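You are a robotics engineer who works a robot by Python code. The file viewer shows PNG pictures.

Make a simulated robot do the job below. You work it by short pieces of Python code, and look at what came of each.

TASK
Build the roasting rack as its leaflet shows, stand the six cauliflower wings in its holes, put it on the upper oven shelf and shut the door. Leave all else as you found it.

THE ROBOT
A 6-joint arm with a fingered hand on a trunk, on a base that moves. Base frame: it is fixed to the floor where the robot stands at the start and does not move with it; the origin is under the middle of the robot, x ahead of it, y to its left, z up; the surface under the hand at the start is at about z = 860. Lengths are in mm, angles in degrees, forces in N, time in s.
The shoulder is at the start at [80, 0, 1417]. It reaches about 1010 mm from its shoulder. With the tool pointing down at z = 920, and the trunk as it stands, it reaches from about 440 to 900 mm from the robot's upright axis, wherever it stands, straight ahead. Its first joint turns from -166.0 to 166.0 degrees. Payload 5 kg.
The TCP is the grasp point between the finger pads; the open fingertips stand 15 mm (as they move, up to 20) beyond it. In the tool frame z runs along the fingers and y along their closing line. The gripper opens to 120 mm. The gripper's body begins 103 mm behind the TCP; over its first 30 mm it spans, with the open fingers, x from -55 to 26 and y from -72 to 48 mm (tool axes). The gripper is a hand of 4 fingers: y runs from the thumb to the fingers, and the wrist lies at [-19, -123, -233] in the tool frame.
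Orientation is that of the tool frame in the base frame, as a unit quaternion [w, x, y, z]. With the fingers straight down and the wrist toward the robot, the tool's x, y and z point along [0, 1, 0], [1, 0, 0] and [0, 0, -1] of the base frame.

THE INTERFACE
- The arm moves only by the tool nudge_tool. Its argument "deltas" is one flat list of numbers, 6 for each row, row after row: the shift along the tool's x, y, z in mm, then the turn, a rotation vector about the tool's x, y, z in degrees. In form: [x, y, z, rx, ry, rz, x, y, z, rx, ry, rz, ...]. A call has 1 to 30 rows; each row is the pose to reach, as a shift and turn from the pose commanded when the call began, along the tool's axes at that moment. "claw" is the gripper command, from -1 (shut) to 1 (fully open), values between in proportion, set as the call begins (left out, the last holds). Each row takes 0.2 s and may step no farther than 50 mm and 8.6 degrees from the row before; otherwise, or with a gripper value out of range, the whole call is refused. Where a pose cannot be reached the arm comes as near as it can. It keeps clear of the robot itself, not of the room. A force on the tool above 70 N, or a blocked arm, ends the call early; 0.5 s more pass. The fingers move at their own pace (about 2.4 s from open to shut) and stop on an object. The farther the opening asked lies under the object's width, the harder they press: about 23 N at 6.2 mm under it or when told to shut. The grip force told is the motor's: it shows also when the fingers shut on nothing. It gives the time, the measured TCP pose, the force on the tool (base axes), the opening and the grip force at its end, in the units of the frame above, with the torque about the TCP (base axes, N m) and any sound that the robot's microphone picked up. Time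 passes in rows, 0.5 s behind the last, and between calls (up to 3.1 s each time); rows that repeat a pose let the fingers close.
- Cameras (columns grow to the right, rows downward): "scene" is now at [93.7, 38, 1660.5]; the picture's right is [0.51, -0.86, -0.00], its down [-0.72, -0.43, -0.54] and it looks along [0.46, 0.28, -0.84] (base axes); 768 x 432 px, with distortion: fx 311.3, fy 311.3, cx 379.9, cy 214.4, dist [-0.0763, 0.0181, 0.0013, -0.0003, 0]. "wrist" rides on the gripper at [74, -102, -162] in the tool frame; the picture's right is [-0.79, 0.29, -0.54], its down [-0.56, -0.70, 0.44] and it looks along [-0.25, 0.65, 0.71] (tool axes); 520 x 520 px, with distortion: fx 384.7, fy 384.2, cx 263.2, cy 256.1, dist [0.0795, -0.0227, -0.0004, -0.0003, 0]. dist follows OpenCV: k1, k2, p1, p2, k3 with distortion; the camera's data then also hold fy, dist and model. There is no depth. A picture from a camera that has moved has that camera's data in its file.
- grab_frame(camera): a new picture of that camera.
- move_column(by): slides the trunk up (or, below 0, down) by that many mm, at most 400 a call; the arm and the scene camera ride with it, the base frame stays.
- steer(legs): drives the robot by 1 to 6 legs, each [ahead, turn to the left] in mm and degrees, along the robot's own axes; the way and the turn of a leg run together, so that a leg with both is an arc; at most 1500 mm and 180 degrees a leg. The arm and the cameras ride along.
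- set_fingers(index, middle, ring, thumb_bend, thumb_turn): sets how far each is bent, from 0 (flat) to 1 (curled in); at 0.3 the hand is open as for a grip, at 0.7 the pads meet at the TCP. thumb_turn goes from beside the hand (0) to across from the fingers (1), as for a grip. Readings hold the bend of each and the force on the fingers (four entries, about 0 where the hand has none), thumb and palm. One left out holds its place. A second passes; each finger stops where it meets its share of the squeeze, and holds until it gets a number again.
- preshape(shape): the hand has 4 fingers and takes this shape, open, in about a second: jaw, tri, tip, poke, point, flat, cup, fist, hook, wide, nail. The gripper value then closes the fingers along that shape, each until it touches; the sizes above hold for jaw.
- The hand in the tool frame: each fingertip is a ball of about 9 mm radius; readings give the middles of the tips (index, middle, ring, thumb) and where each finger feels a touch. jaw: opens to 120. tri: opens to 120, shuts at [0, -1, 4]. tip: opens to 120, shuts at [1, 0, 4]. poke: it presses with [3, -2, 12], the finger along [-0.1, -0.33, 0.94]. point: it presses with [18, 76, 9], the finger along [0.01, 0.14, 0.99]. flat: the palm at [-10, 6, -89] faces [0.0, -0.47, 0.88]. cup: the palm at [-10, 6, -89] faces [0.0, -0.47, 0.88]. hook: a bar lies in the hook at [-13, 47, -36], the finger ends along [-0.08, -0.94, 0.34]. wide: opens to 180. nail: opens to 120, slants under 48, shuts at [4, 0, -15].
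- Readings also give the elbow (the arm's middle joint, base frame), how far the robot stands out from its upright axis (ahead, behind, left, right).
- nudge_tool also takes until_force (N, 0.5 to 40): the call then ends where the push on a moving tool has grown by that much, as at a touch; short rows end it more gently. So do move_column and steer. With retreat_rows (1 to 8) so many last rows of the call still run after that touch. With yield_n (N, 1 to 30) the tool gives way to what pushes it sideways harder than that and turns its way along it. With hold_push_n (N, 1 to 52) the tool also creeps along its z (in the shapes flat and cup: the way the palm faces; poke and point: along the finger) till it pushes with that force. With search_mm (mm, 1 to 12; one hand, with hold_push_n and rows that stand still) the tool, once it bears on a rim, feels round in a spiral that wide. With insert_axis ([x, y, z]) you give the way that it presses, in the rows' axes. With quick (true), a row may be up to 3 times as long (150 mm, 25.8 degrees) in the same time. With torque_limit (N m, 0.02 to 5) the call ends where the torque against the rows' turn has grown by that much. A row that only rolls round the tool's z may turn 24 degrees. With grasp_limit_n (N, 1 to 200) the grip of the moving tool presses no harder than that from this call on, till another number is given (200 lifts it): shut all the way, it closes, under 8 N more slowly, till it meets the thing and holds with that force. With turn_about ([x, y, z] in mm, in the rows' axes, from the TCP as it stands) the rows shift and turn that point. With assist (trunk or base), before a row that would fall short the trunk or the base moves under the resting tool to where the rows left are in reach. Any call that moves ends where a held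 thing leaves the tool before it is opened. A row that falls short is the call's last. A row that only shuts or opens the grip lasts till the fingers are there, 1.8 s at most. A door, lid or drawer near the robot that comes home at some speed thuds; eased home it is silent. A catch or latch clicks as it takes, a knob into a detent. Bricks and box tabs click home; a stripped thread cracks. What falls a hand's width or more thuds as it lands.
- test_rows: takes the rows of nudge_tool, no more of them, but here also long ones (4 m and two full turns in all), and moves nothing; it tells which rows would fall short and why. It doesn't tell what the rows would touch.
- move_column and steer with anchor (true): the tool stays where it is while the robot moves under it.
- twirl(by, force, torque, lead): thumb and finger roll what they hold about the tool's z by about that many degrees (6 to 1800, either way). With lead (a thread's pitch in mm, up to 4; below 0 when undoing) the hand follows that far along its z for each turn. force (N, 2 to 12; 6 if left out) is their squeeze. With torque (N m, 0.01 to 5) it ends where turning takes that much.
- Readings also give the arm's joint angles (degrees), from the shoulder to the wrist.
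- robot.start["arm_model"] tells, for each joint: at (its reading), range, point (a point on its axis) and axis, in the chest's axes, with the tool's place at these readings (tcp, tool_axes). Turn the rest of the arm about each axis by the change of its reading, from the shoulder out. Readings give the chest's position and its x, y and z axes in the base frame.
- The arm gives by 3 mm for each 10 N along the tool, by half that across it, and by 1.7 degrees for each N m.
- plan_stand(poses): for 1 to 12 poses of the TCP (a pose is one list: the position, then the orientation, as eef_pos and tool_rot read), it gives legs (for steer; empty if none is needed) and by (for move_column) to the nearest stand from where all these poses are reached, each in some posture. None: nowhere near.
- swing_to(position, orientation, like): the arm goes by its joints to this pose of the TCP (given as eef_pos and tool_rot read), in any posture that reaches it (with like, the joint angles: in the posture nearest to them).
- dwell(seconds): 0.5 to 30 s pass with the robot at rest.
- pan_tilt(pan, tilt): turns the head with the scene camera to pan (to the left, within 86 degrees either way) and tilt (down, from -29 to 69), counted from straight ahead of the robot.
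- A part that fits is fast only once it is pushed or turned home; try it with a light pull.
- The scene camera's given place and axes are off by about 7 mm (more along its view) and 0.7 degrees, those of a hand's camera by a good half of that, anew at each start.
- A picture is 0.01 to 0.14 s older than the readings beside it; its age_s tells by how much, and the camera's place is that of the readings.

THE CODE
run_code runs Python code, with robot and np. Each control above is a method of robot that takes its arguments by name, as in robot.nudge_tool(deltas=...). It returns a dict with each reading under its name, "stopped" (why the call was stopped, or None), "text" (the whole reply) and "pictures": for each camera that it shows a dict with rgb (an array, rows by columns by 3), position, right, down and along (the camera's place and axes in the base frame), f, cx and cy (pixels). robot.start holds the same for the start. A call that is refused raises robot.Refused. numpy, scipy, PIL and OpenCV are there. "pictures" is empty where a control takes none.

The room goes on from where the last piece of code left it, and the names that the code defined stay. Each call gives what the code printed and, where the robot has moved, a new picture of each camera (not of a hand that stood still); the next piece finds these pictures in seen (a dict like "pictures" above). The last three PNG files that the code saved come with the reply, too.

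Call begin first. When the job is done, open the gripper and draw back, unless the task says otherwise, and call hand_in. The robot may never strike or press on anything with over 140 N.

Request:
begin()

```text
The code runs in /workdir/runs/start0.
t: 0.0
eef_pos: [619.4, -204.4, 1068.0]
tool_rot: [0.0, 0.707, 0.707, -0.001]
ft_force: [0.8, 0.2, 0.1]
wrist_torque: [-0.01, -0.02, -0.02]
finger_gap: 119.3
grip_force: 0.1
shape: jaw
bend: [0.3, 0.3, 0.3, 0.3, 0.97]
finger forces: [0.0, 0.1, 0.0, 0.1, 0.0, 0.0]
fingertips: [[8.3, 67.7, 4.7], [-14.2, 69.5, 5.0], [-35.9, 69.0, -0.4], [0.4, -68.7, 1.9]]
joint angles: [28.3, 26.8, 0.0, 111.9, 17.1, -104.5, -18.9]
elbow: [272.5, -104.7, 1070.0]
trunk travel left (down, up): [-696.0, 144.0]
robot x, y, heading: [0.0, -1.1, -0.1]
stands out: [710.0, 296.0, 338.0, 338.0]
chest position: [0.6, -1.1, 1415.8]
chest axes: [[1.0, 0.0, -0.0001], [0.0, 1.0, 0.0001], [0.0001, -0.0001, 1.0]]
head pan, tilt: [31.0, 57.2]
at 0 s; pictures: scene, wrist
```

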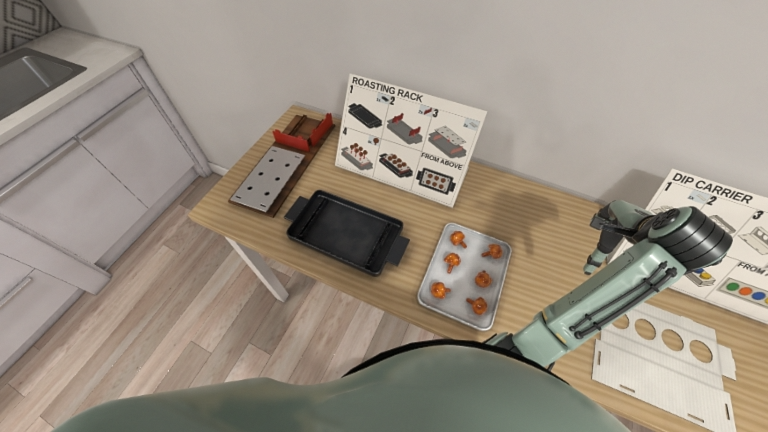

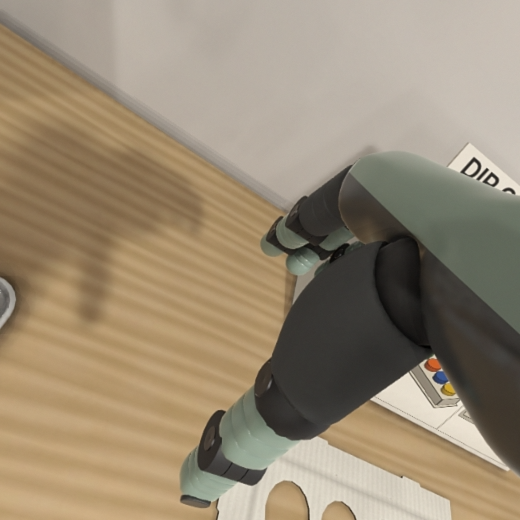

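```python
from PIL import Image
import cv2, json
s=robot.start
for k,v in s.items():
    if k not in('pictures','text'): print(k,v)
p=s['pictures']['scene']
print({k:v for k,v in p.items() if k!='rgb'})
print({k:v for k,v in s['pictures']['wrist'].items() if k!='rgb'})
def crop(p,x0,y0,x1,y1,sc,name):
    im=Image.fromarray(p['rgb']).crop((x0,y0,x1,y1)).resize((int((x1-x0)*sc),int((y1-y0)*sc)),Image.LANCZOS); im.save(name)
crop(p,320,60,500,220,6,'a.png')
crop(p,210,90,420,290,5,'b.png')
```

```text
stopped None
t 0.0
eef_pos [619.4, -204.4, 1068.0]
tool_rot [0.0, 0.707, 0.707, -0.001]
ft_force [0.8, 0.2, 0.1]
wrist_torque [-0.01, -0.02, -0.02]
finger_gap 119.3
grip_force 0.1
shape jaw
bend [0.3, 0.3, 0.3, 0.3, 0.97]
finger forces [0.0, 0.1, 0.0, 0.1, 0.0, 0.0]
fingertips [[8.3, 67.7, 4.7], [-14.2, 69.5, 5.0], [-35.9, 69.0, -0.4], [0.4, -68.7, 1.9]]
joint angles [28.3, 26.8, 0.0, 111.9, 17.1, -104.5, -18.9]
elbow [272.5, -104.7, 1070.0]
trunk travel left (down, up) [-696.0, 144.0]
robot x, y, heading [0.0, -1.1, -0.1]
stands out [710.0, 296.0, 338.0, 338.0]
chest position [0.6, -1.1, 1415.8]
chest axes [[1.0, 0.0, -0.0001], [0.0, 1.0, 0.0001], [0.0001, -0.0001, 1.0]]
head pan, tilt [31.0, 57.2]
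arm_model {'at': [28.31, 26.84, 0.0, 111.86, 17.13, -104.5, -18.88], 'range': [[-164.0, 164.0], [-66.0, 124.0], [0.0, 0.0], [2.0, 147.0], [-164.0, 164.0], [-115.0, 115.0], [-172.0, 172.0]], 'point': [[79.9, 0.1, 105.1], [79.9, 0.1, 0.1], [128.4, -26.1, -108.9], [272.1, -103.5, -345.7], [360.9, -151.3, -289.5], [495.2, -223.6, -115.9], [537.3, -223.7, -171.8]], 'axis': [[0.0001, -0.0001, -1.0], [-0.4743, -0.8804, 0.0], [0.0, 0.0, 0.0], [-0.4743, -0.8804, 0.0], [0.581, -0.313, 0.7513], [-0.2584, -0.9463, -0.1944], [0.6018, -0.0002, -0.7987]], 'slides': [False, False, False, False, False, False, False], 'tcp': [618.1, -204.3, -348.9], 'tool_axes': [[0.0, 1.0, -0.0003], [1.0, 0.0, -0.0001], [-0.0001, -0.0003, -1.0]]}
{'position': array([  93.7,   38. , 1660.5]), 'right': array([ 5.149e-01, -8.572e-01, -1.000e-04]), 'down': array([-0.7209, -0.433 , -0.5411]), 'along': array([ 0.4638,  0.2787, -0.841 ]), 'f': 311.3, 'cx': 379.9, 'cy': 214.4, 'fy': 311.3, 'dist': array([-0.0763,  0.0181,  0.0013, -0.0003,  0.    ]), 'model': 'radial', 'age_s': 0.03}
{'position': array([ 515.6, -130.3, 1228.9]), 'right': array([ 0.2882, -0.7892,  0.5423]), 'down': array([-0.6998, -0.5602, -0.4433]), 'along': array([ 0.6536, -0.2518, -0.7138]), 'f': 384.7, 'cx': 263.2, 'cy': 256.1, 'fy': 384.2, 'dist': array([ 0.0795, -0.0227, -0.0004, -0.0003,  0.    ]), 'model': 'radial', 'age_s': 0.029}
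at 0 s; pictures: a.png, b.png
```

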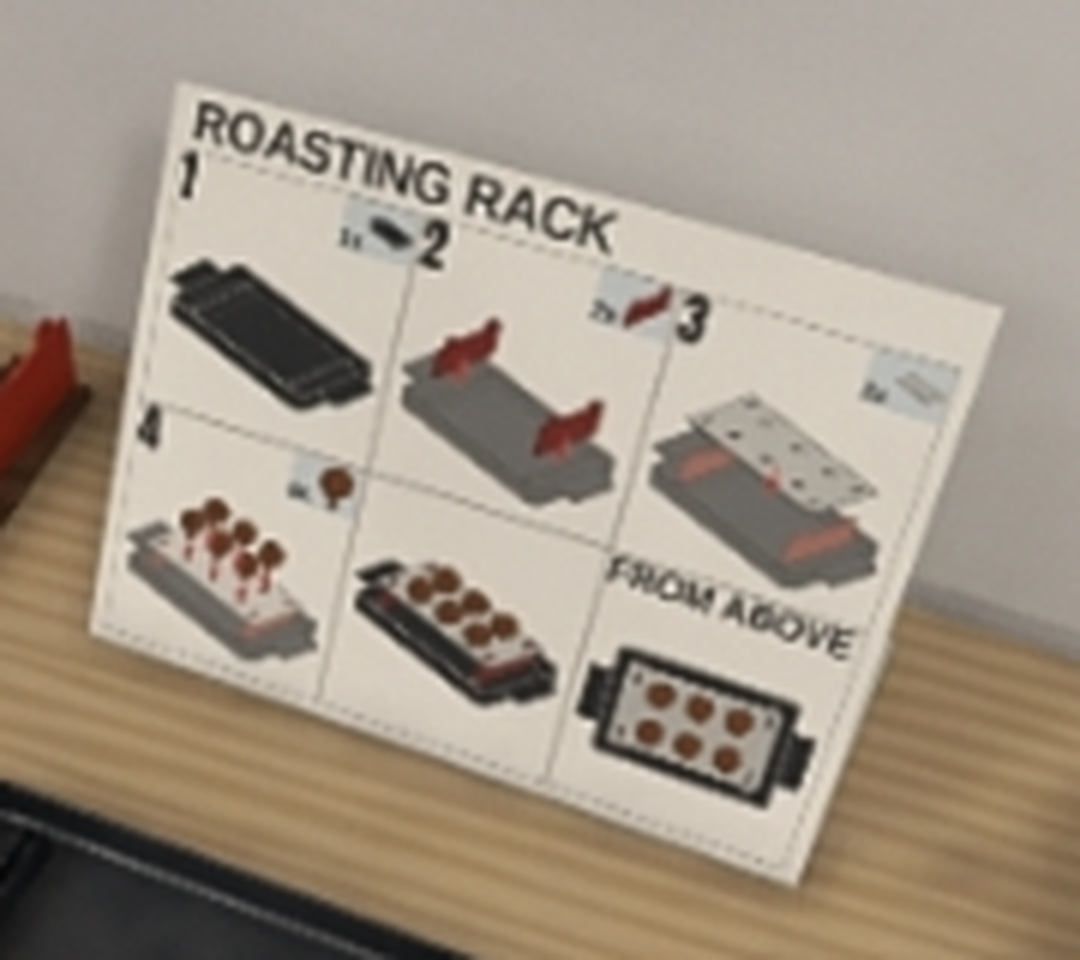

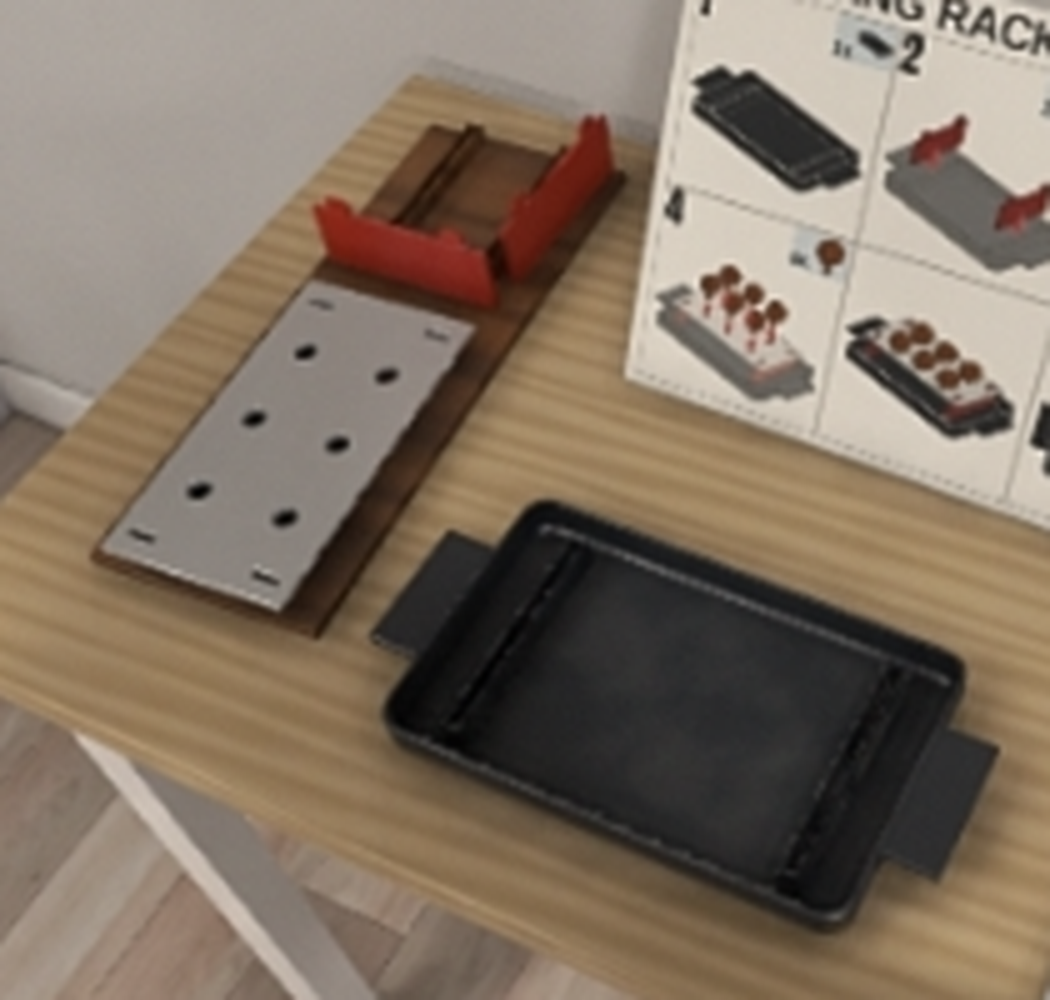

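```python
P0=s['pictures']['scene']
ims=[]
look={}
for pan,tilt in [(85,30),(-85,30),(0,25),(60,45)]:
    r=robot.pan_tilt(pan=pan,tilt=tilt)
    g=robot.grab_frame(camera='scene')
    look[(pan,tilt)]=g['pictures']['scene']
    ims.append(g['pictures']['scene']['rgb'])
Image.fromarray(np.vstack([np.hstack(ims[:2]),np.hstack(ims[2:])])).save('a.png')
print(g['text'])
```

```text
taken
at 8 s; pictures: scene, wrist, a.png
```

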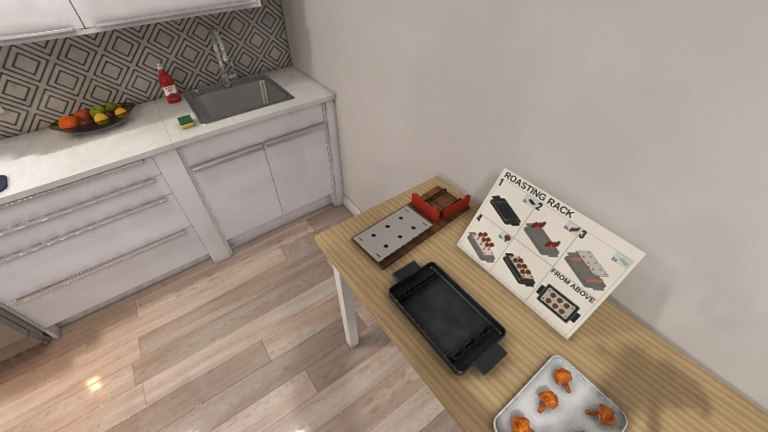

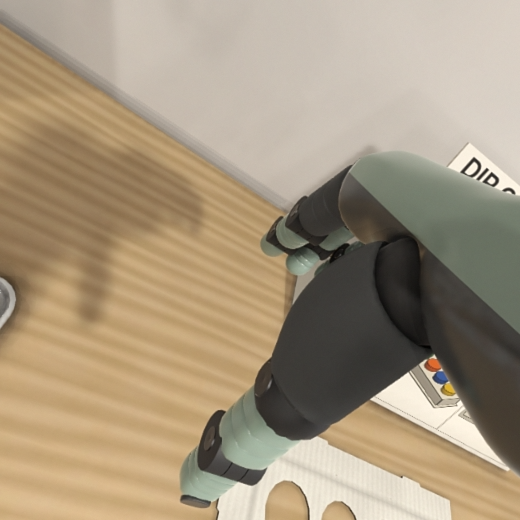

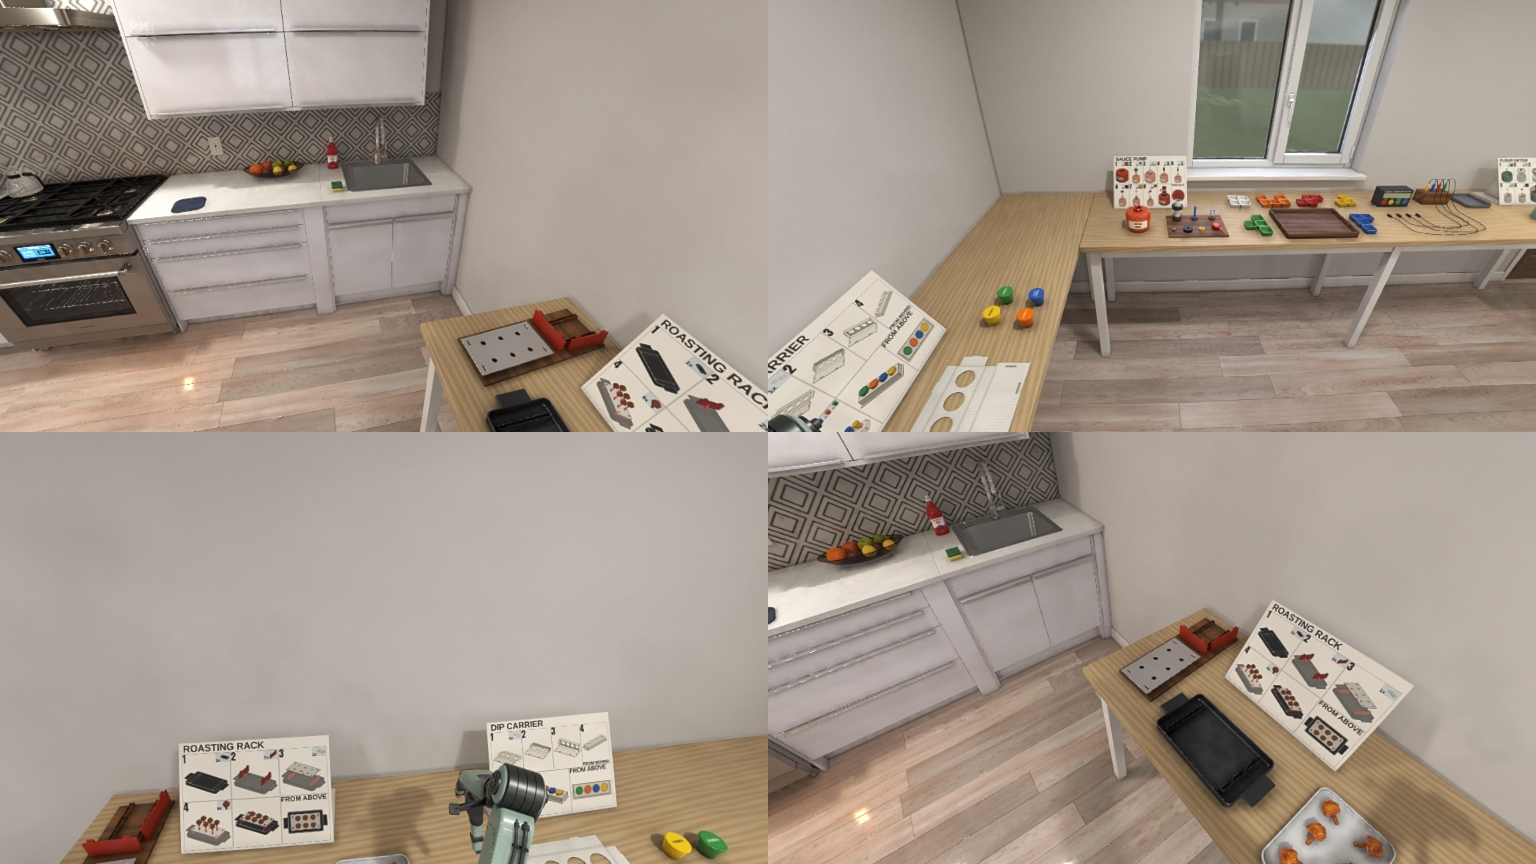

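```python
from scipy.spatial.transform import Rotation as Rot, Slerp
np.set_printoptions(precision=1,suppress=True,linewidth=150)
def Kof(p): return np.array([[p['f'],0,p['cx']],[0,p.get('fy',p['f']),p['cy']],[0,0,1.]])
def Rof(p):
    M=np.array([p['right'],p['down'],p['along']],float).T
    u,_,vt=np.linalg.svd(M); return u@vt
def ray(p,u,v):
    x=cv2.undistortPointsIter(np.array([[[u,v]]],float),Kof(p),np.array(p['dist'],float),None,None,(3,50,1e-9))[0,0]
    d=Rof(p)@np.array([x[0],x[1],1.]); return np.array(p['position'],float),d/np.linalg.norm(d)
def bp(p,u,v,z=860,ax=2):
    o,d=ray(p,u,v); return o+d*(z-o[ax])/d[ax]
def proj(p,X):
    X=np.atleast_2d(np.array(X,float)); c=(X-np.array(p['position']))@Rof(p)
    uv,_=cv2.projectPoints(c,np.zeros(3),np.zeros(3),Kof(p),np.array(p['dist'],float)); return uv[:,0]
def tri(obs):
    A=np.zeros((3,3));b=np.zeros(3)
    for p,u,v in obs:
        o,d=ray(p,u,v);M=np.eye(3)-np.outer(d,d);A+=M;b+=M@o
    X=np.linalg.solve(A,b)
    return X,[float(np.linalg.norm(proj(p,X)[0]-[u,v]).round(1)) for p,u,v in obs]
def q2R(q): return Rot.from_quat([q[1],q[2],q[3],q[0]]).as_matrix()
def R2q(R):
    q=Rot.from_matrix(R).as_quat(); return [float(q[3]),float(q[0]),float(q[1]),float(q[2])]
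for n,(u,v),z in [('tblFL',(189,217),860),('tblBL',(293,105),860),('tblF',(470,340),860),('board FL',(229,201),870),('board FR',(274,217),870),('board BR',(335,125),870),('board BL',(296,115),870),
  ('plate1',(230.5,199.5),885),('plate2',(266,212),885),('plate3',(305,155),885),('plate4',(273,146),885),
  ('tray1',(286,234),885),('tray2',(379,277),885),('tray3',(404,222),885),('tray4',(317,189),885),('leafL',(335,166),860),('leafR',(453,207),860),
  ('w1',(457,238),880),('w2',(494,250),880),('w3',(452,260),880),('w4',(483,279),880),('w5',(438,290),880),('w6',(478,305),880)]:
    print(n,bp(P0,u,v,z))
p=look[(85,30)]
for n,(u,v),z in [('ovenfootR',(172,335),0),('cab',(455,290),0),('counter',(125,222),910)]: print(n,bp(p,u,v,z))
```

```text
tblFL [220.1 810.2 860. ]
tblBL [805.  874.3 860. ]
tblF [334.5 -76.1 860. ]
board FL [327.5 735.2 870. ]
board FR [356.6 570.2 870. ]
board BR [784.4 649.  870. ]
board BL [754.8 813.8 870. ]
plate1 [329.6 722.1 885. ]
plate2 [352.6 593.1 885. ]
plate3 [596.4 637.7 885. ]
plate4 [573.1 762.9 885. ]
tray1 [325.7 491.4 885. ]
tray2 [352.5 196.3 885. ]
tray3 [535.  221.1 885. ]
tray4 [501.1 513.1 885. ]
leafL [624.7 535.8 860. ]
leafR [676.2 122.  860. ]
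w1 [568.9  66.6 880. ]
w2 [587.4 -38.9 880. ]
w3 [498.6  51.  880. ]
w4 [490.4 -43.1 880. ]
w5 [402.   47.5 880. ]
w6 [418.1 -57.7 880. ]
ovenfootR [-1232.   1549.7     0. ]
cab [ 777.  1816.6    0. ]
counter [-1144.4  1506.4   910. ]
at 8 s; pictures: none, as the robot has not moved
```

```python
AM=s['arm_model']; Q0=np.array(AM['at']); PT=np.array(AM['point']); AX=np.array(AM['axis']); RNG=np.array(AM['range'])
TCP0=np.array(AM['tcp']); TA0=np.array(AM['tool_axes']).T
def fk(q,chestp=None,chestR=None,links=False):
    R=np.eye(3);t=np.zeros(3);pts=[]
    for i in range(7):
        pts.append(R@PT[i]+t)
        if i==2: continue
        Ri=Rot.from_rotvec(AX[i]/np.linalg.norm(AX[i])*np.radians(q[i]-Q0[i])).as_matrix()
        t=t+R@(PT[i]-Ri@PT[i]);R=R@Ri
    p=R@TCP0+t;Rt=R@TA0;pts=np.array(pts)
    if chestp is not None:
        p=chestR@p+chestp;Rt=chestR@Rt;pts=pts@chestR.T+chestp
    return (p,Rt,pts) if links else (p,Rt)
from scipy.optimize import least_squares
IDX=[0,1,3,4,5,6]
def ik(p,R,q0,chestp,chestR):
    def f(x):
        q=np.zeros(7);q[IDX]=x;pp,RR=fk(q,chestp,chestR)
        return np.r_[pp-p,Rot.from_matrix(RR.T@R).as_rotvec()*300]
    x0=np.clip(np.array(q0)[IDX],RNG[IDX,0]+.01,RNG[IDX,1]-.01)
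    r=least_squares(f,x0,bounds=(RNG[IDX,0],RNG[IDX,1]),max_nfev=60)
    q=np.zeros(7);q[IDX]=r.x;return q,float(np.linalg.norm(r.fun))
def ikall(p,R,chestp,chestR,n=14):
    out=[];rg=np.random.default_rng(0)
    loc=chestR.T@(np.array(p)-chestp); a=-np.degrees(np.arctan2(loc[1],loc[0]-80))
    for k in range(n):
        q0=np.array([a,30,0,80,rg.uniform(-150,150),rg.choice([-70,70]),rg.uniform(-160,160)])
        q,e=ik(np.array(p,float),R,q0,chestp,chestR)
        if e<1 and not any(np.abs(q-o).max()<2 for o in out): out.append(q)
    return out
L={}
def upd(r):
    global L
    if 'eef_pos' in r: L=r
    return r
def cur(): return np.array(L['eef_pos'],float),q2R(L['tool_rot'])
def chest(): return np.array(L['chest position'],float),np.array(L['chest axes'],float).T
def show(r=None):
    r=r or L
    R=q2R(r['tool_rot'])
    print('t',r['t'],'pos',r['eef_pos'],'y',np.round(R[:,1],3).tolist(),'z',np.round(R[:,2],3).tolist(),'F',r['ft_force'],'T',r['wrist_torque'],'gap',r['finger_gap'],'grip',r['grip_force'],'q',r['joint angles'],'stop',r['stopped'], {k:v for k,v in r.items() if 'sound' in k or 'heard' in k})
def rows_to(way,p0=None,R0=None,step=40,astep=7):
    if p0 is None: p0,R0=cur()
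    rows=[];pa,Ra=p0,R0
    for pb,Rb in way:
        pb=pa if pb is None else np.array(pb,float); Rb=Ra if Rb is None else Rb
        rv=Rot.from_matrix(Ra.T@Rb).as_rotvec()
        n=max(1,int(np.ceil(max(np.linalg.norm(pb-pa)/step,np.degrees(np.linalg.norm(rv))/astep))))
        for k in range(1,n+1):
            p=pa+(pb-pa)*k/n;R=Ra@Rot.from_rotvec(rv*k/n).as_matrix()
            rows.append((p,R))
        pa,Ra=pb,Rb
    return rows
def todelta(rows,p0,R0):
    return [float(x) for p,R in rows for x in np.r_[R0.T@(p-p0),np.degrees(Rot.from_matrix(R0.T@R).as_rotvec())]]
r=upd(robot.dwell(seconds=0.5)); show(); print(r['text'])
print(fk(L['joint angles'],*chest(),links=True))
print(PT[1]-PT[3],np.linalg.norm(PT[1]-PT[3]),np.linalg.norm(PT[3]-PT[5]),TA0.T@(PT[5]-TCP0),TA0.T@(PT[6]-TCP0),TA0.T@AX[6])
```

```text
t 8.8 pos [619.4, -204.4, 1068.0] y [1.0, -0.0, -0.001] z [-0.001, -0.001, -1.0] F [0.6, 0.0, 0.7] T [0.01, -0.01, 0.03] gap 119.3 grip 0.0 q [28.3, 26.8, 0.0, 111.9, 17.1, -104.5, -18.9] stop None {}
t: 8.8
eef_pos: [619.4, -204.4, 1068.0]
tool_rot: [0.0, 0.707, 0.707, -0.001]
ft_force: [0.6, 0.0, 0.7]
mean force: [-0.41, 0.18, 0.24]
wrist_torque: [0.01, -0.01, 0.03]
finger_gap: 119.3
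grip_force: 0.0
shape: jaw
bend: [0.3, 0.3, 0.3, 0.3, 0.97]
finger forces: [0.0, 0.0, 0.0, 0.1, 0.0, 0.0]
fingertips: [[8.3, 67.7, 4.7], [-14.2, 69.5, 5.0], [-35.9, 69.0, -0.4], [0.4, -68.7, 1.9]]
joint angles: [28.3, 26.8, 0.0, 111.9, 17.1, -104.5, -18.9]
elbow: [272.5, -104.7, 1070.0]
trunk travel left (down, up): [-696.0, 144.0]
robot x, y, heading: [0.0, -1.1, -0.1]
stands out: [710.0, 296.0, 338.0, 338.0]
chest position: [0.6, -1.1, 1415.8]
chest axes: [[1.0, 0.0, -0.0001], [0.0, 1.0, 0.0001], [0.0001, -0.0001, 1.0]]
head pan, tilt: [60.1, 45.0]
(array([ 618.5, -205.3, 1066.6]), array([[-0.,  1., -0.],
       [ 1.,  0., -0.],
       [-0., -0., -1.]]), array([[  80.5,   -1. , 1520.9],
       [  80.5,   -1. , 1415.9],
       [ 128.9,  -27.1, 1306.8],
       [ 272.5, -104.4, 1069.9],
       [ 361.3, -152.2, 1126.1],
       [ 495.6, -224.5, 1299.7],
       [ 537.7, -224.6, 1243.8]]))
[-192.2  103.6  345.8] 408.96386148411693 342.06090101033175 [ -19.4 -122.9 -233. ] [ -19.5  -80.8 -177.1] [0.  0.6 0.8]
at 9 s; pictures: scene, wrist
```

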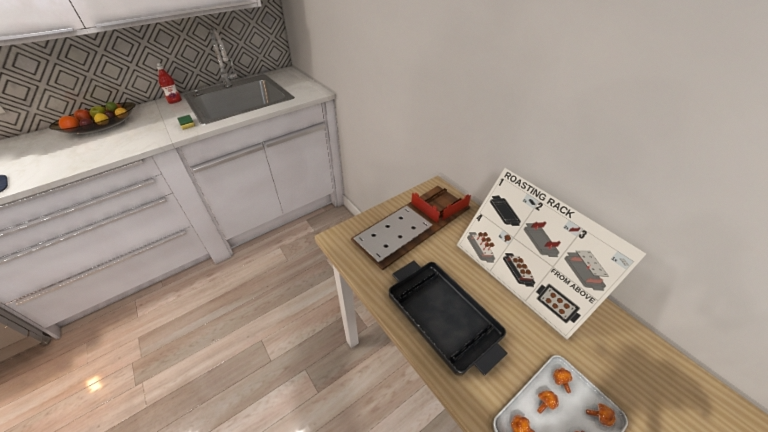

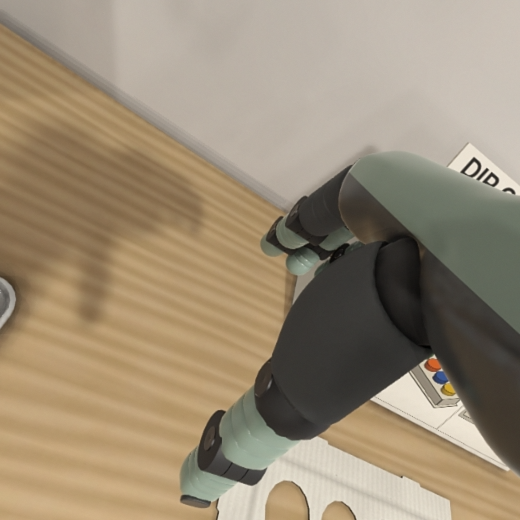

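```python
upd(robot.move_column(by=100)); show()
r=upd(robot.steer(legs=[[-150,0],[0,90],[364,0],[0,-82.6],[80,0]])); show(); print(L['robot x, y, heading'])
upd(robot.pan_tilt(pan=10,tilt=55))
```

```text
t 10.6 pos [619.3, -205.1, 1167.2] y [1.0, -0.0, -0.001] z [-0.001, -0.001, -1.0] F [0.0, 0.4, -0.2] T [0.01, -0.02, -0.03] gap 119.8 grip 0.1 q [28.3, 26.8, 0.0, 111.8, 17.1, -104.4, -18.9] stop None {}
t 24.2 pos [567.0, 251.3, 1168.9] y [0.991, 0.131, -0.001] z [-0.002, 0.001, -1.0] F [-0.8, -0.3, -0.2] T [-0.01, -0.02, -0.02] gap 119.8 grip 0.0 q [28.3, 26.8, 0.0, 111.9, 17.1, -104.5, -18.9] stop None {}
[-69.5, 372.5, 7.5]
at 26 s; pictures: scene, wrist
```

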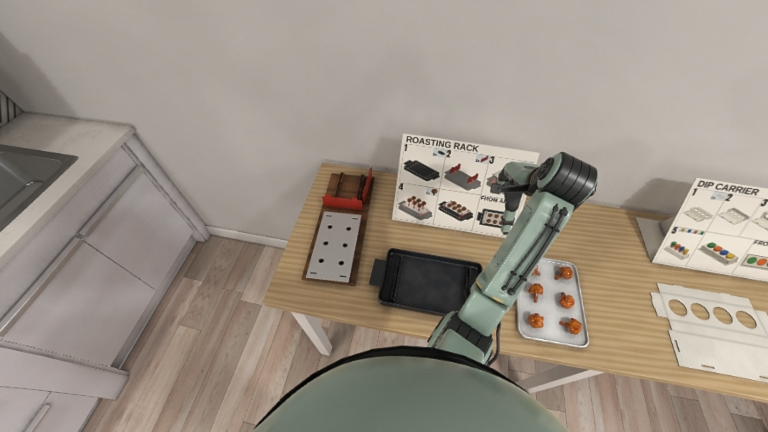

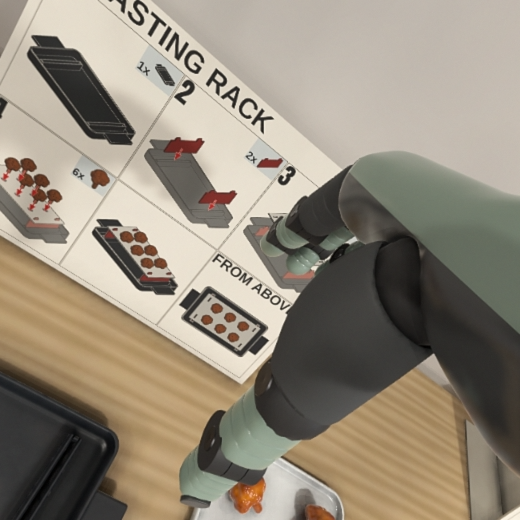

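```python
P1=seen['scene'];W1=seen['wrist']
print(tri([(P0,350,74),(P1,403,134)]))
print(tri([(P0,335,166),(P1,392,219)]))
print(tri([(P0,189,217),(P1,264,305)]))
print(tri([(P0,230.5,199.5),(P1,306.5,276)]))
print(tri([(P0,266,212),(P1,349,282)]))
crop(W1,0,0,320,390,3,'a.png')
crop(P1,290,155,400,295,7,'b.png')
```

```text
(array([ 790.1,  563.2, 1105.6]), [0.2, 0.2])
(array([638.4, 547.5, 841.9]), [0.4, 0.4])
(array([222.5, 833.3, 835.6]), [0.5, 0.5])
(array([335.4, 735. , 871.1]), [0.5, 0.5])
(array([357.6, 602.6, 872.1]), [0.2, 0.2])
at 26 s; pictures: a.png, b.png
```

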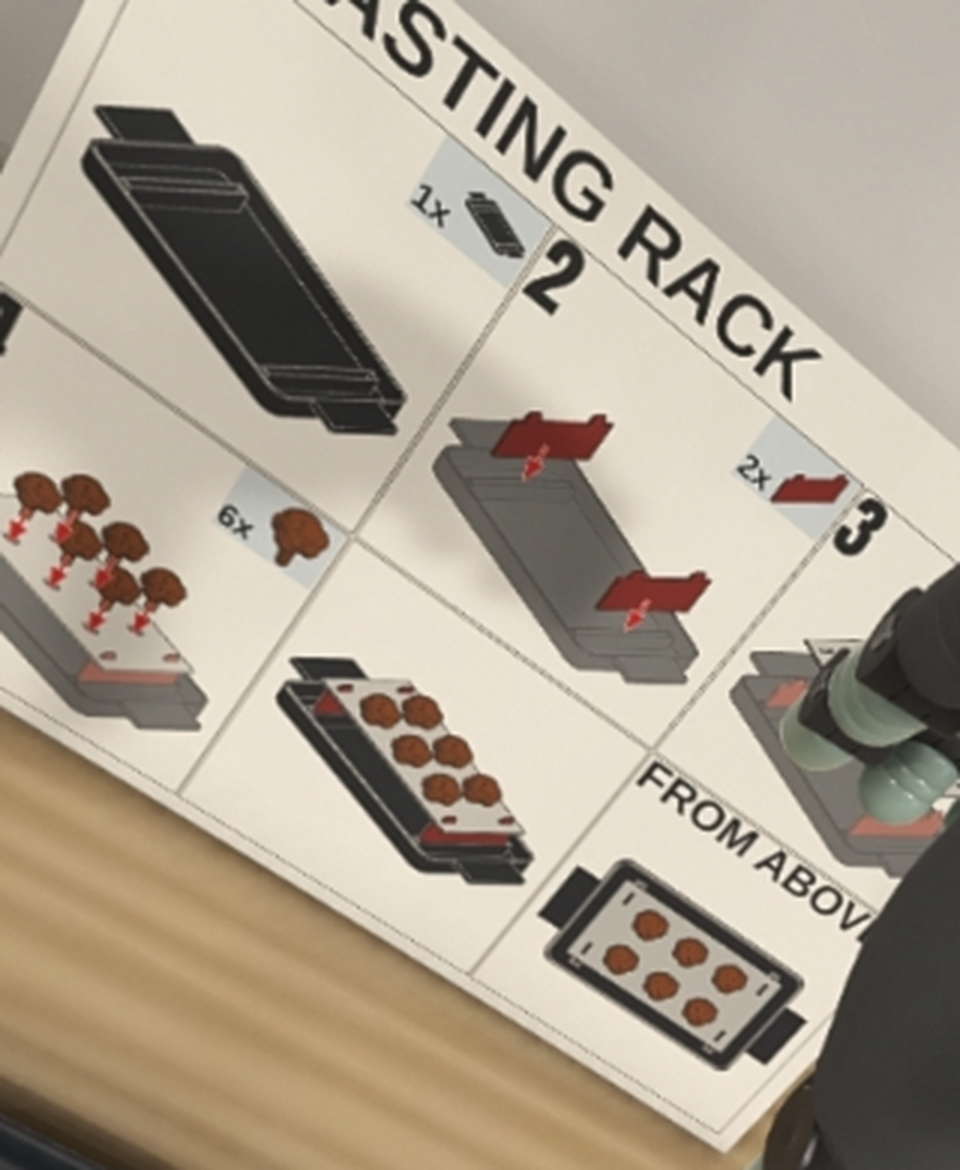

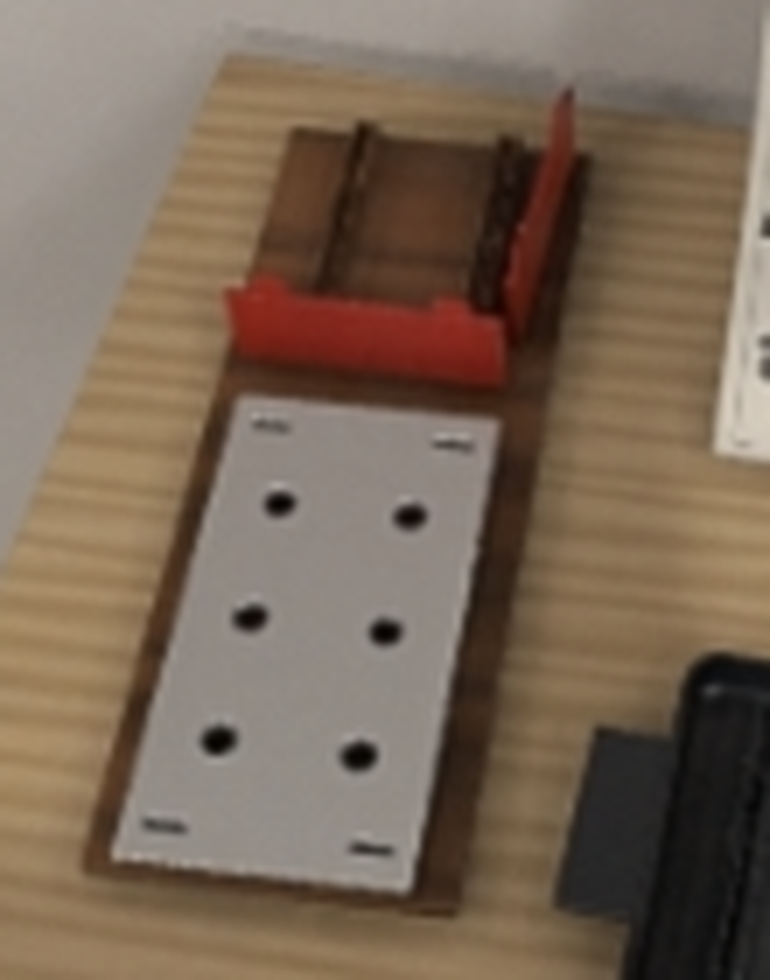

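```python
TH=np.radians(7.4)
RT=Rot.from_rotvec([0,0,TH]).as_matrix()
def T(u,v,z): return RT@np.array([u,v,z],float)
def iT(p): return np.array(p,float)@RT
def Rz(a): return Rot.from_rotvec([0,0,np.radians(a)]).as_matrix()
def Rx(a): return Rot.from_rotvec([np.radians(a),0,0]).as_matrix()
def Ry(a): return Rot.from_rotvec([0,np.radians(a),0]).as_matrix()
RD=np.array([[0,1,0],[1,0,0],[0,0,-1.]])
def down(yaw,pitch=0,roll=0):
    # yaw of tool y from table u; pitch>0 swings fingers toward +y (wrist goes lower, behind)
    return RT@Rz(yaw)@RD@Rx(-pitch)@Ry(roll)
def sim(way,q=None,verbose=True):
    rows=rows_to(way);q=np.array(L['joint angles']) if q is None else q;cp,cR=chest();worst=0;qs=[];ez=[]
    for p,R in rows:
        q,e=ik(p,R,q,cp,cR);worst=max(worst,e);qs.append(q);ez.append(fk(q,cp,cR,True)[2][[3,5],2])
    qs=np.array(qs)
    if verbose: print('sim err',round(worst,1),'qend',qs[-1],'min elbow/wrist z',np.min(ez,0),'n',len(rows))
    return worst,qs
def go(way,step=40,astep=7,hold=0,check=True,quiet=False,**kw):
    if check:
        e,_=sim(way,verbose=False)
        if e>3: sim(way); raise Exception('unreachable')
    rows=rows_to(way,step=step,astep=astep); rows+= [rows[-1]]*hold
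    while rows:
        p0,R0=cur(); n=30 if len(rows)<=30 else int(np.ceil(len(rows)/np.ceil(len(rows)/30)))
        r=upd(robot.nudge_tool(deltas=todelta(rows[:n],p0,R0),**kw)); rows=rows[n:]
        if r['stopped']: break
    if not quiet: st()
    return r
def st():
    p,R=cur();R=RT.T@R
    ex={k:v for k,v in L.items() if k not in KEYS0}
    print('t',L['t'],'uvz',iT(p),'y',np.round(R[:,1],3).tolist(),'z',np.round(R[:,2],3).tolist(),'F',iT(L.get('mean force',L['ft_force'])),'T',np.round(iT(L['wrist_torque']),2).tolist(),'gap',L['finger_gap'],'grip',L['grip_force'],'q',np.round(L['joint angles']).tolist(),'stop',L['stopped'],ex or '')
KEYS0=set(s.keys())|{'mean force'}
def snap(cam='wrist'): return robot.grab_frame(camera=cam)['pictures'][cam]
CP=np.array([74,-102,-162.])
p,R=cur(); W=snap()
CP=R.T@(W['position']-p); CR=R.T@Rof(W); print(CP,CR.round(3).tolist())
def lookpose(R,target,dist,px=(150,230)):
    d=np.array([(px[0]-263.2)/384.7,(px[1]-256.1)/384.2,1]);d/=np.linalg.norm(d)
    c=np.array(target)-R@CR@d*dist
    return c-R@CP
R1=down(0,-10); p1=lookpose(R1,T(760,630,890),330); print(iT(p1))
sim([(T(560,450,1170),down(0)),(p1,R1)])
```

```text
[  74.7  -99.8 -162.6] [[-0.789, -0.56, -0.252], [0.288, -0.699, 0.654], [-0.543, 0.444, 0.713]]
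[ 684.3  549.5 1008.6]
sim err 0.0 qend [-15.1  29.4   0.   80.2  -6.9 -83.5  14.4] min elbow/wrist z [1141.8 1259.3] n 13
at 26 s; pictures: none, as the robot has not moved
```

```python
go([(T(620,580,1170),down(0)),(T(660,580,1020),R1)])
```

```text
t 29.2 uvz [ 661.   581.2 1018.2] y [0.984, 0.003, -0.178] z [-0.178, -0.003, -0.984] F [ 1.  -0.3  0.4] T [-0.0, -0.03, 0.02] gap 119.8 grip 0.0 q [-19.0, 28.0, 0.0, 85.0, -8.0, -87.0, 17.0] stop None {"joints allow a turn about the tool's z of": [80.0, -100.0]}
at 29 s; pictures: scene, wrist
```

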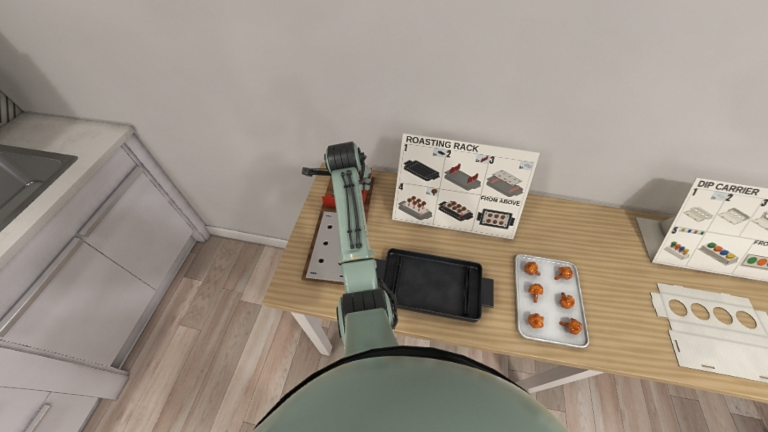

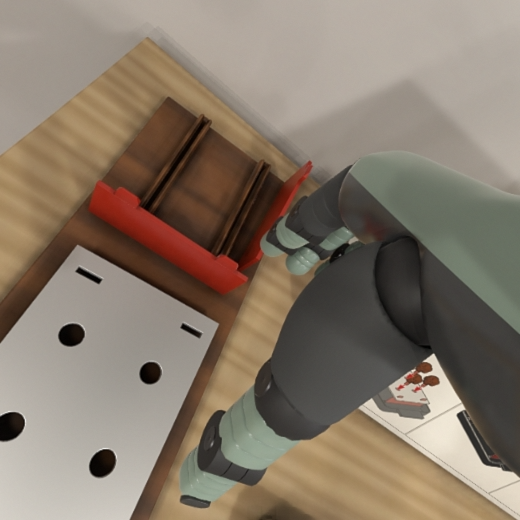

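```python
WA=seen['wrist'];crop(WA,60,80,330,350,4,'a.png')
R2=down(-50,-15); p2=lookpose(R2,T(780,640,890),320,(160,200)); print(iT(p2))
go([(p2,R2)]); WB=snap(); crop(WB,0,40,340,380,3,'b.png')
```

```text
[659.3 647.8 995.6]
t 31.1 uvz [660.3 647.  996.5] y [0.616, -0.744, -0.26] z [-0.162, 0.203, -0.966] F [-0.3 -0.5  0.2] T [-0.0, -0.01, -0.03] gap 119.8 grip 0.2 q [-28.0, 39.0, 0.0, 63.0, -22.0, -96.0, 76.0] stop None {"joints allow a turn about the tool's z of": [30.0, -140.0]}
at 31 s; pictures: scene, wrist, a.png, b.png
```

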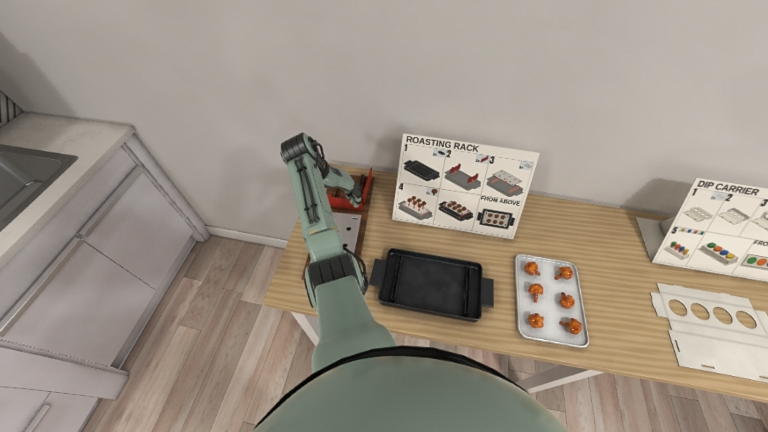

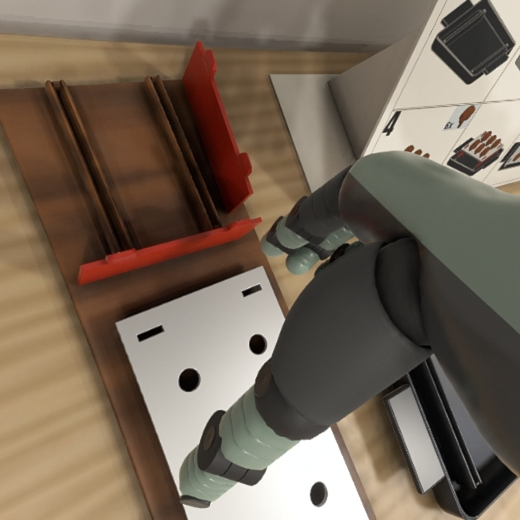

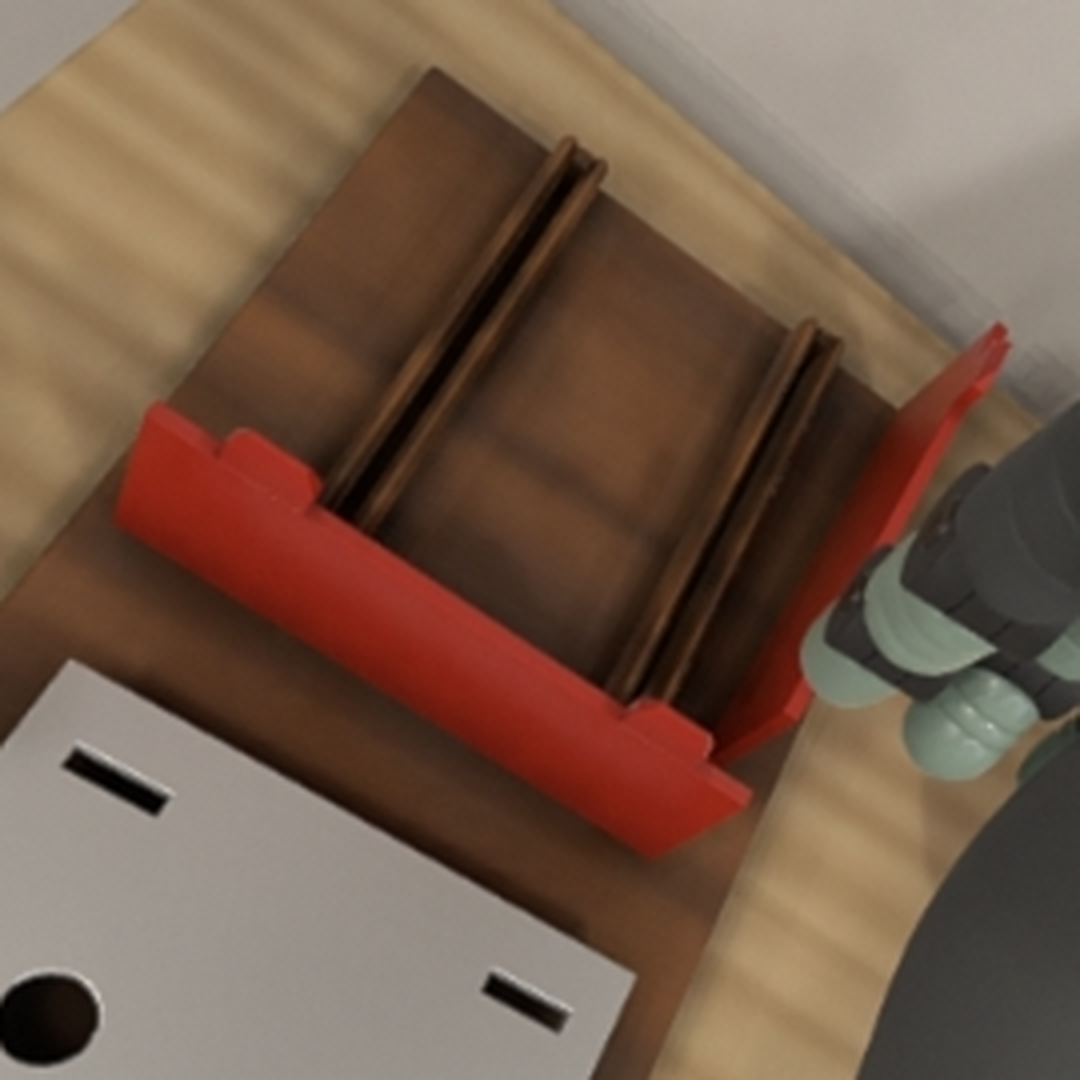

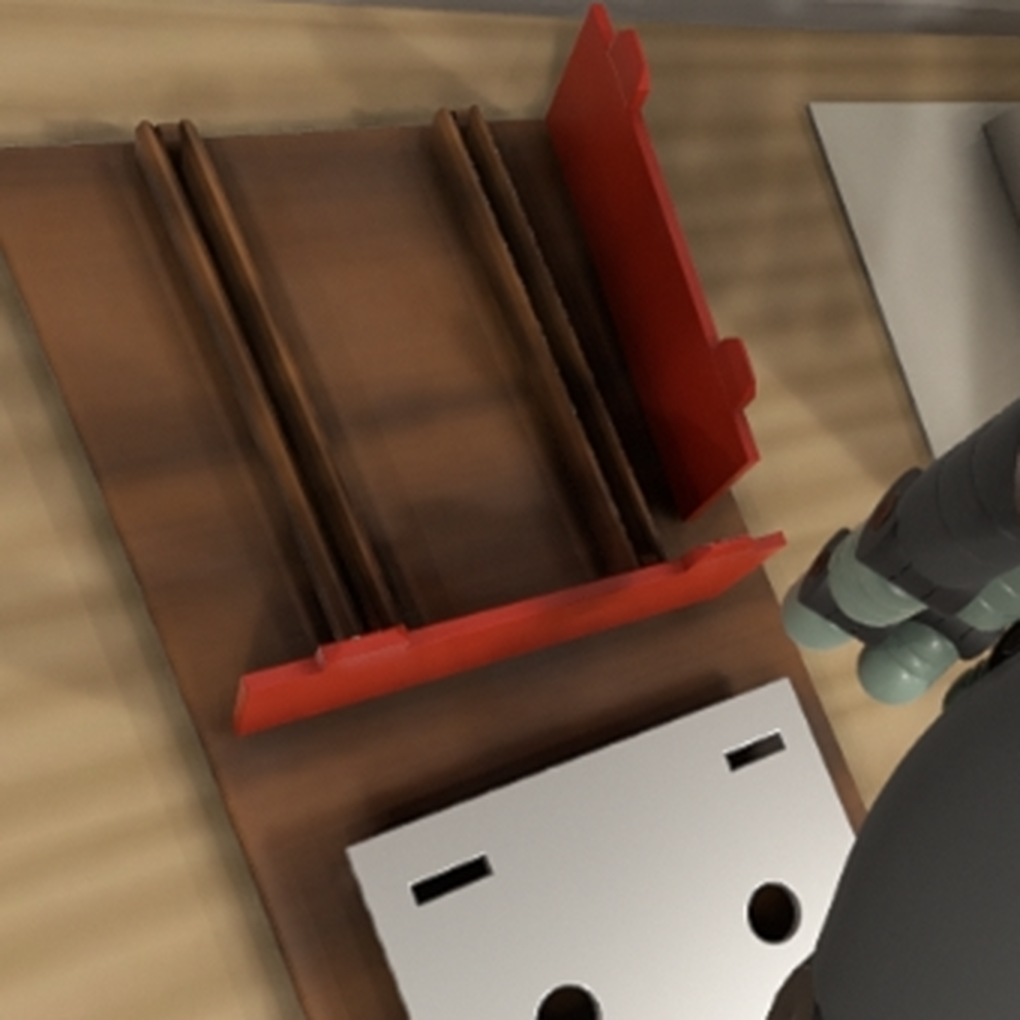

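```python
def cz(p,x0,y0,sc): return lambda X,Y:(p,x0+X/sc-.5,y0+Y/sc-.5)
a=cz(WA,60,80,4);b=cz(WB,0,40,3)
def tr(n,*o):
    X,e=tri(o);print(n,iT(X),e);return iT(X)
tr('A topL',a(157,405),b(242,685));tr('A topR',a(749,795),b(782,540));tr('A botL',a(115,520),b(240,735))
tr('B far top',a(1000,326),b(597,7));tr('B near top',a(795,713),b(753,458))
tr('pl farL',a(70,660),b(347,850));tr('pl farR',a(636,975),b(789,678))
tr('slotL',a(118,779),b(452,880));tr('slotR',a(527,1002),b(756,751))
tr('hole L',(WA,71.5,334),(WB,189,379.5));tr('hole R',(WA,150.5,371.5),(WB,257.5,343.5))
tr('groove L far',a(585,152),b(166,126));tr('groove R far',a(822,333),b(458,112))
```

```text
A topL [735.3 711.  917.1] [1.0, 1.1]
A topR [738.  574.9 916.5] [0.9, 0.9]
A botL [732.6 710.7 870.1] [0.3, 0.3]
B far top [896.2 571.6 916.3] [0.3, 0.4]
B near top [762.5 573.4 914.6] [0.7, 0.8]
pl farL [697.3 697.9 883.5] [0.2, 0.2]
pl farR [704.1 568.8 882.7] [0.2, 0.2]
slotL [682.2 677.8 883.9] [0.1, 0.1]
slotR [687.  586.8 881.4] [0.0, 0.0]
hole L [639.8 661.7 882.7] [0.3, 0.3]
hole R [643.3 598.8 882.1] [0.1, 0.1]
groove L far [887.6 682.6 879.2] [0.1, 0.1]
groove R far [892.6 604.7 876.9] [0.1, 0.1]
at 31 s; pictures: none, as the robot has not moved
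```

```python
def snapw():
    W=snap();W['tp'],W['tR']=cur();return W
CAL=[]
for yaw,pit,rol,dist,px in [(-80,-15,0,330,(130,230)),(-40,-25,0,330,(140,250)),(0,-25,0,330,(130,250)),(0,5,0,350,(130,250)),(40,-20,0,340,(130,250)),(70,-15,0,350,(130,250))]:
    R=down(yaw,pit,rol);p=lookpose(R,T(565,630,882),dist,px);print(iT(p))
    try:
        go([(p,R)],hold=1);CAL.append(snapw())
    except Exception as e: print(e)
def sheet(ims,name,nc=3):
    ims=[i['rgb'] if isinstance(i,dict) else i for i in ims]
    while len(ims)%nc: ims.append(np.zeros_like(ims[0]))
    Image.fromarray(np.vstack([np.hstack(ims[i:i+nc]) for i in range(0,len(ims),nc)])).save(name)
sheet(CAL,'a.png')
```

```text
[ 463.4  669.5 1009.4]
sim err 51.2 qend [ -41.7   18.2    0.    93.3  -22.1 -115.   111.5] min elbow/wrist z [1143. 1231.] n 5
unreachable
[ 496.1  586.3 1019.2]
sim err 4.4 qend [ -25.4   15.8    0.   105.3  -12.  -115.    59.7] min elbow/wrist z [1136.6 1259.7] n 5
unreachable
[ 544.6  545.9 1019.7]
t 33.3 uvz [ 543.9  545.3 1021.2] y [0.909, 0.007, -0.417] z [-0.417, -0.001, -0.909] F [-0.2  0.3  0.5] T [0.02, -0.0, 0.0] gap 119.8 grip 0.0 q [-17.0, 21.0, 0.0, 99.0, -4.0, -108.0, 15.0] stop None {"joints allow a turn about the tool's z of": [30.0, -90.0]}
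[ 466.4  545.3 1006.9]
t 35.0 uvz [ 467.   545.6 1007.1] y [0.997, -0.004, 0.082] z [0.082, -0.003, -0.997] F [-0.5 -0.7  0.3] T [-0.03, 0.0, -0.03] gap 119.9 grip 0.0 q [-29.0, -7.0, 0.0, 125.0, -19.0, -80.0, 26.0] stop None {"joints allow a turn about the tool's z of": [60.0, -110.0]}
[ 592.9  543.2 1027.1]
t 37.2 uvz [ 592.9  543.3 1027.6] y [0.719, 0.605, -0.343] z [-0.259, -0.224, -0.939] F [ 0.5 -0.3  0.3] T [0.02, -0.0, -0.02] gap 119.9 grip 0.0 q [-14.0, 26.0, 0.0, 91.0, 7.0, -102.0, -24.0] stop None {"joints allow a turn about the tool's z of": [100.0, -80.0]}
[ 627.5  554.1 1033.1]
t 38.6 uvz [ 627.7  554.4 1032.3] y [0.331, 0.907, -0.261] z [-0.089, -0.246, -0.965] F [ 0.7 -0.2 -0.4] T [0.0, 0.0, -0.04] gap 119.9 grip 0.2 q [-11.0, 32.0, 0.0, 80.0, 19.0, -100.0, -53.0] stop None {"joints allow a turn about the tool's z of": [150.0, -60.0]}
at 39 s; pictures: scene, wrist, a.png
```

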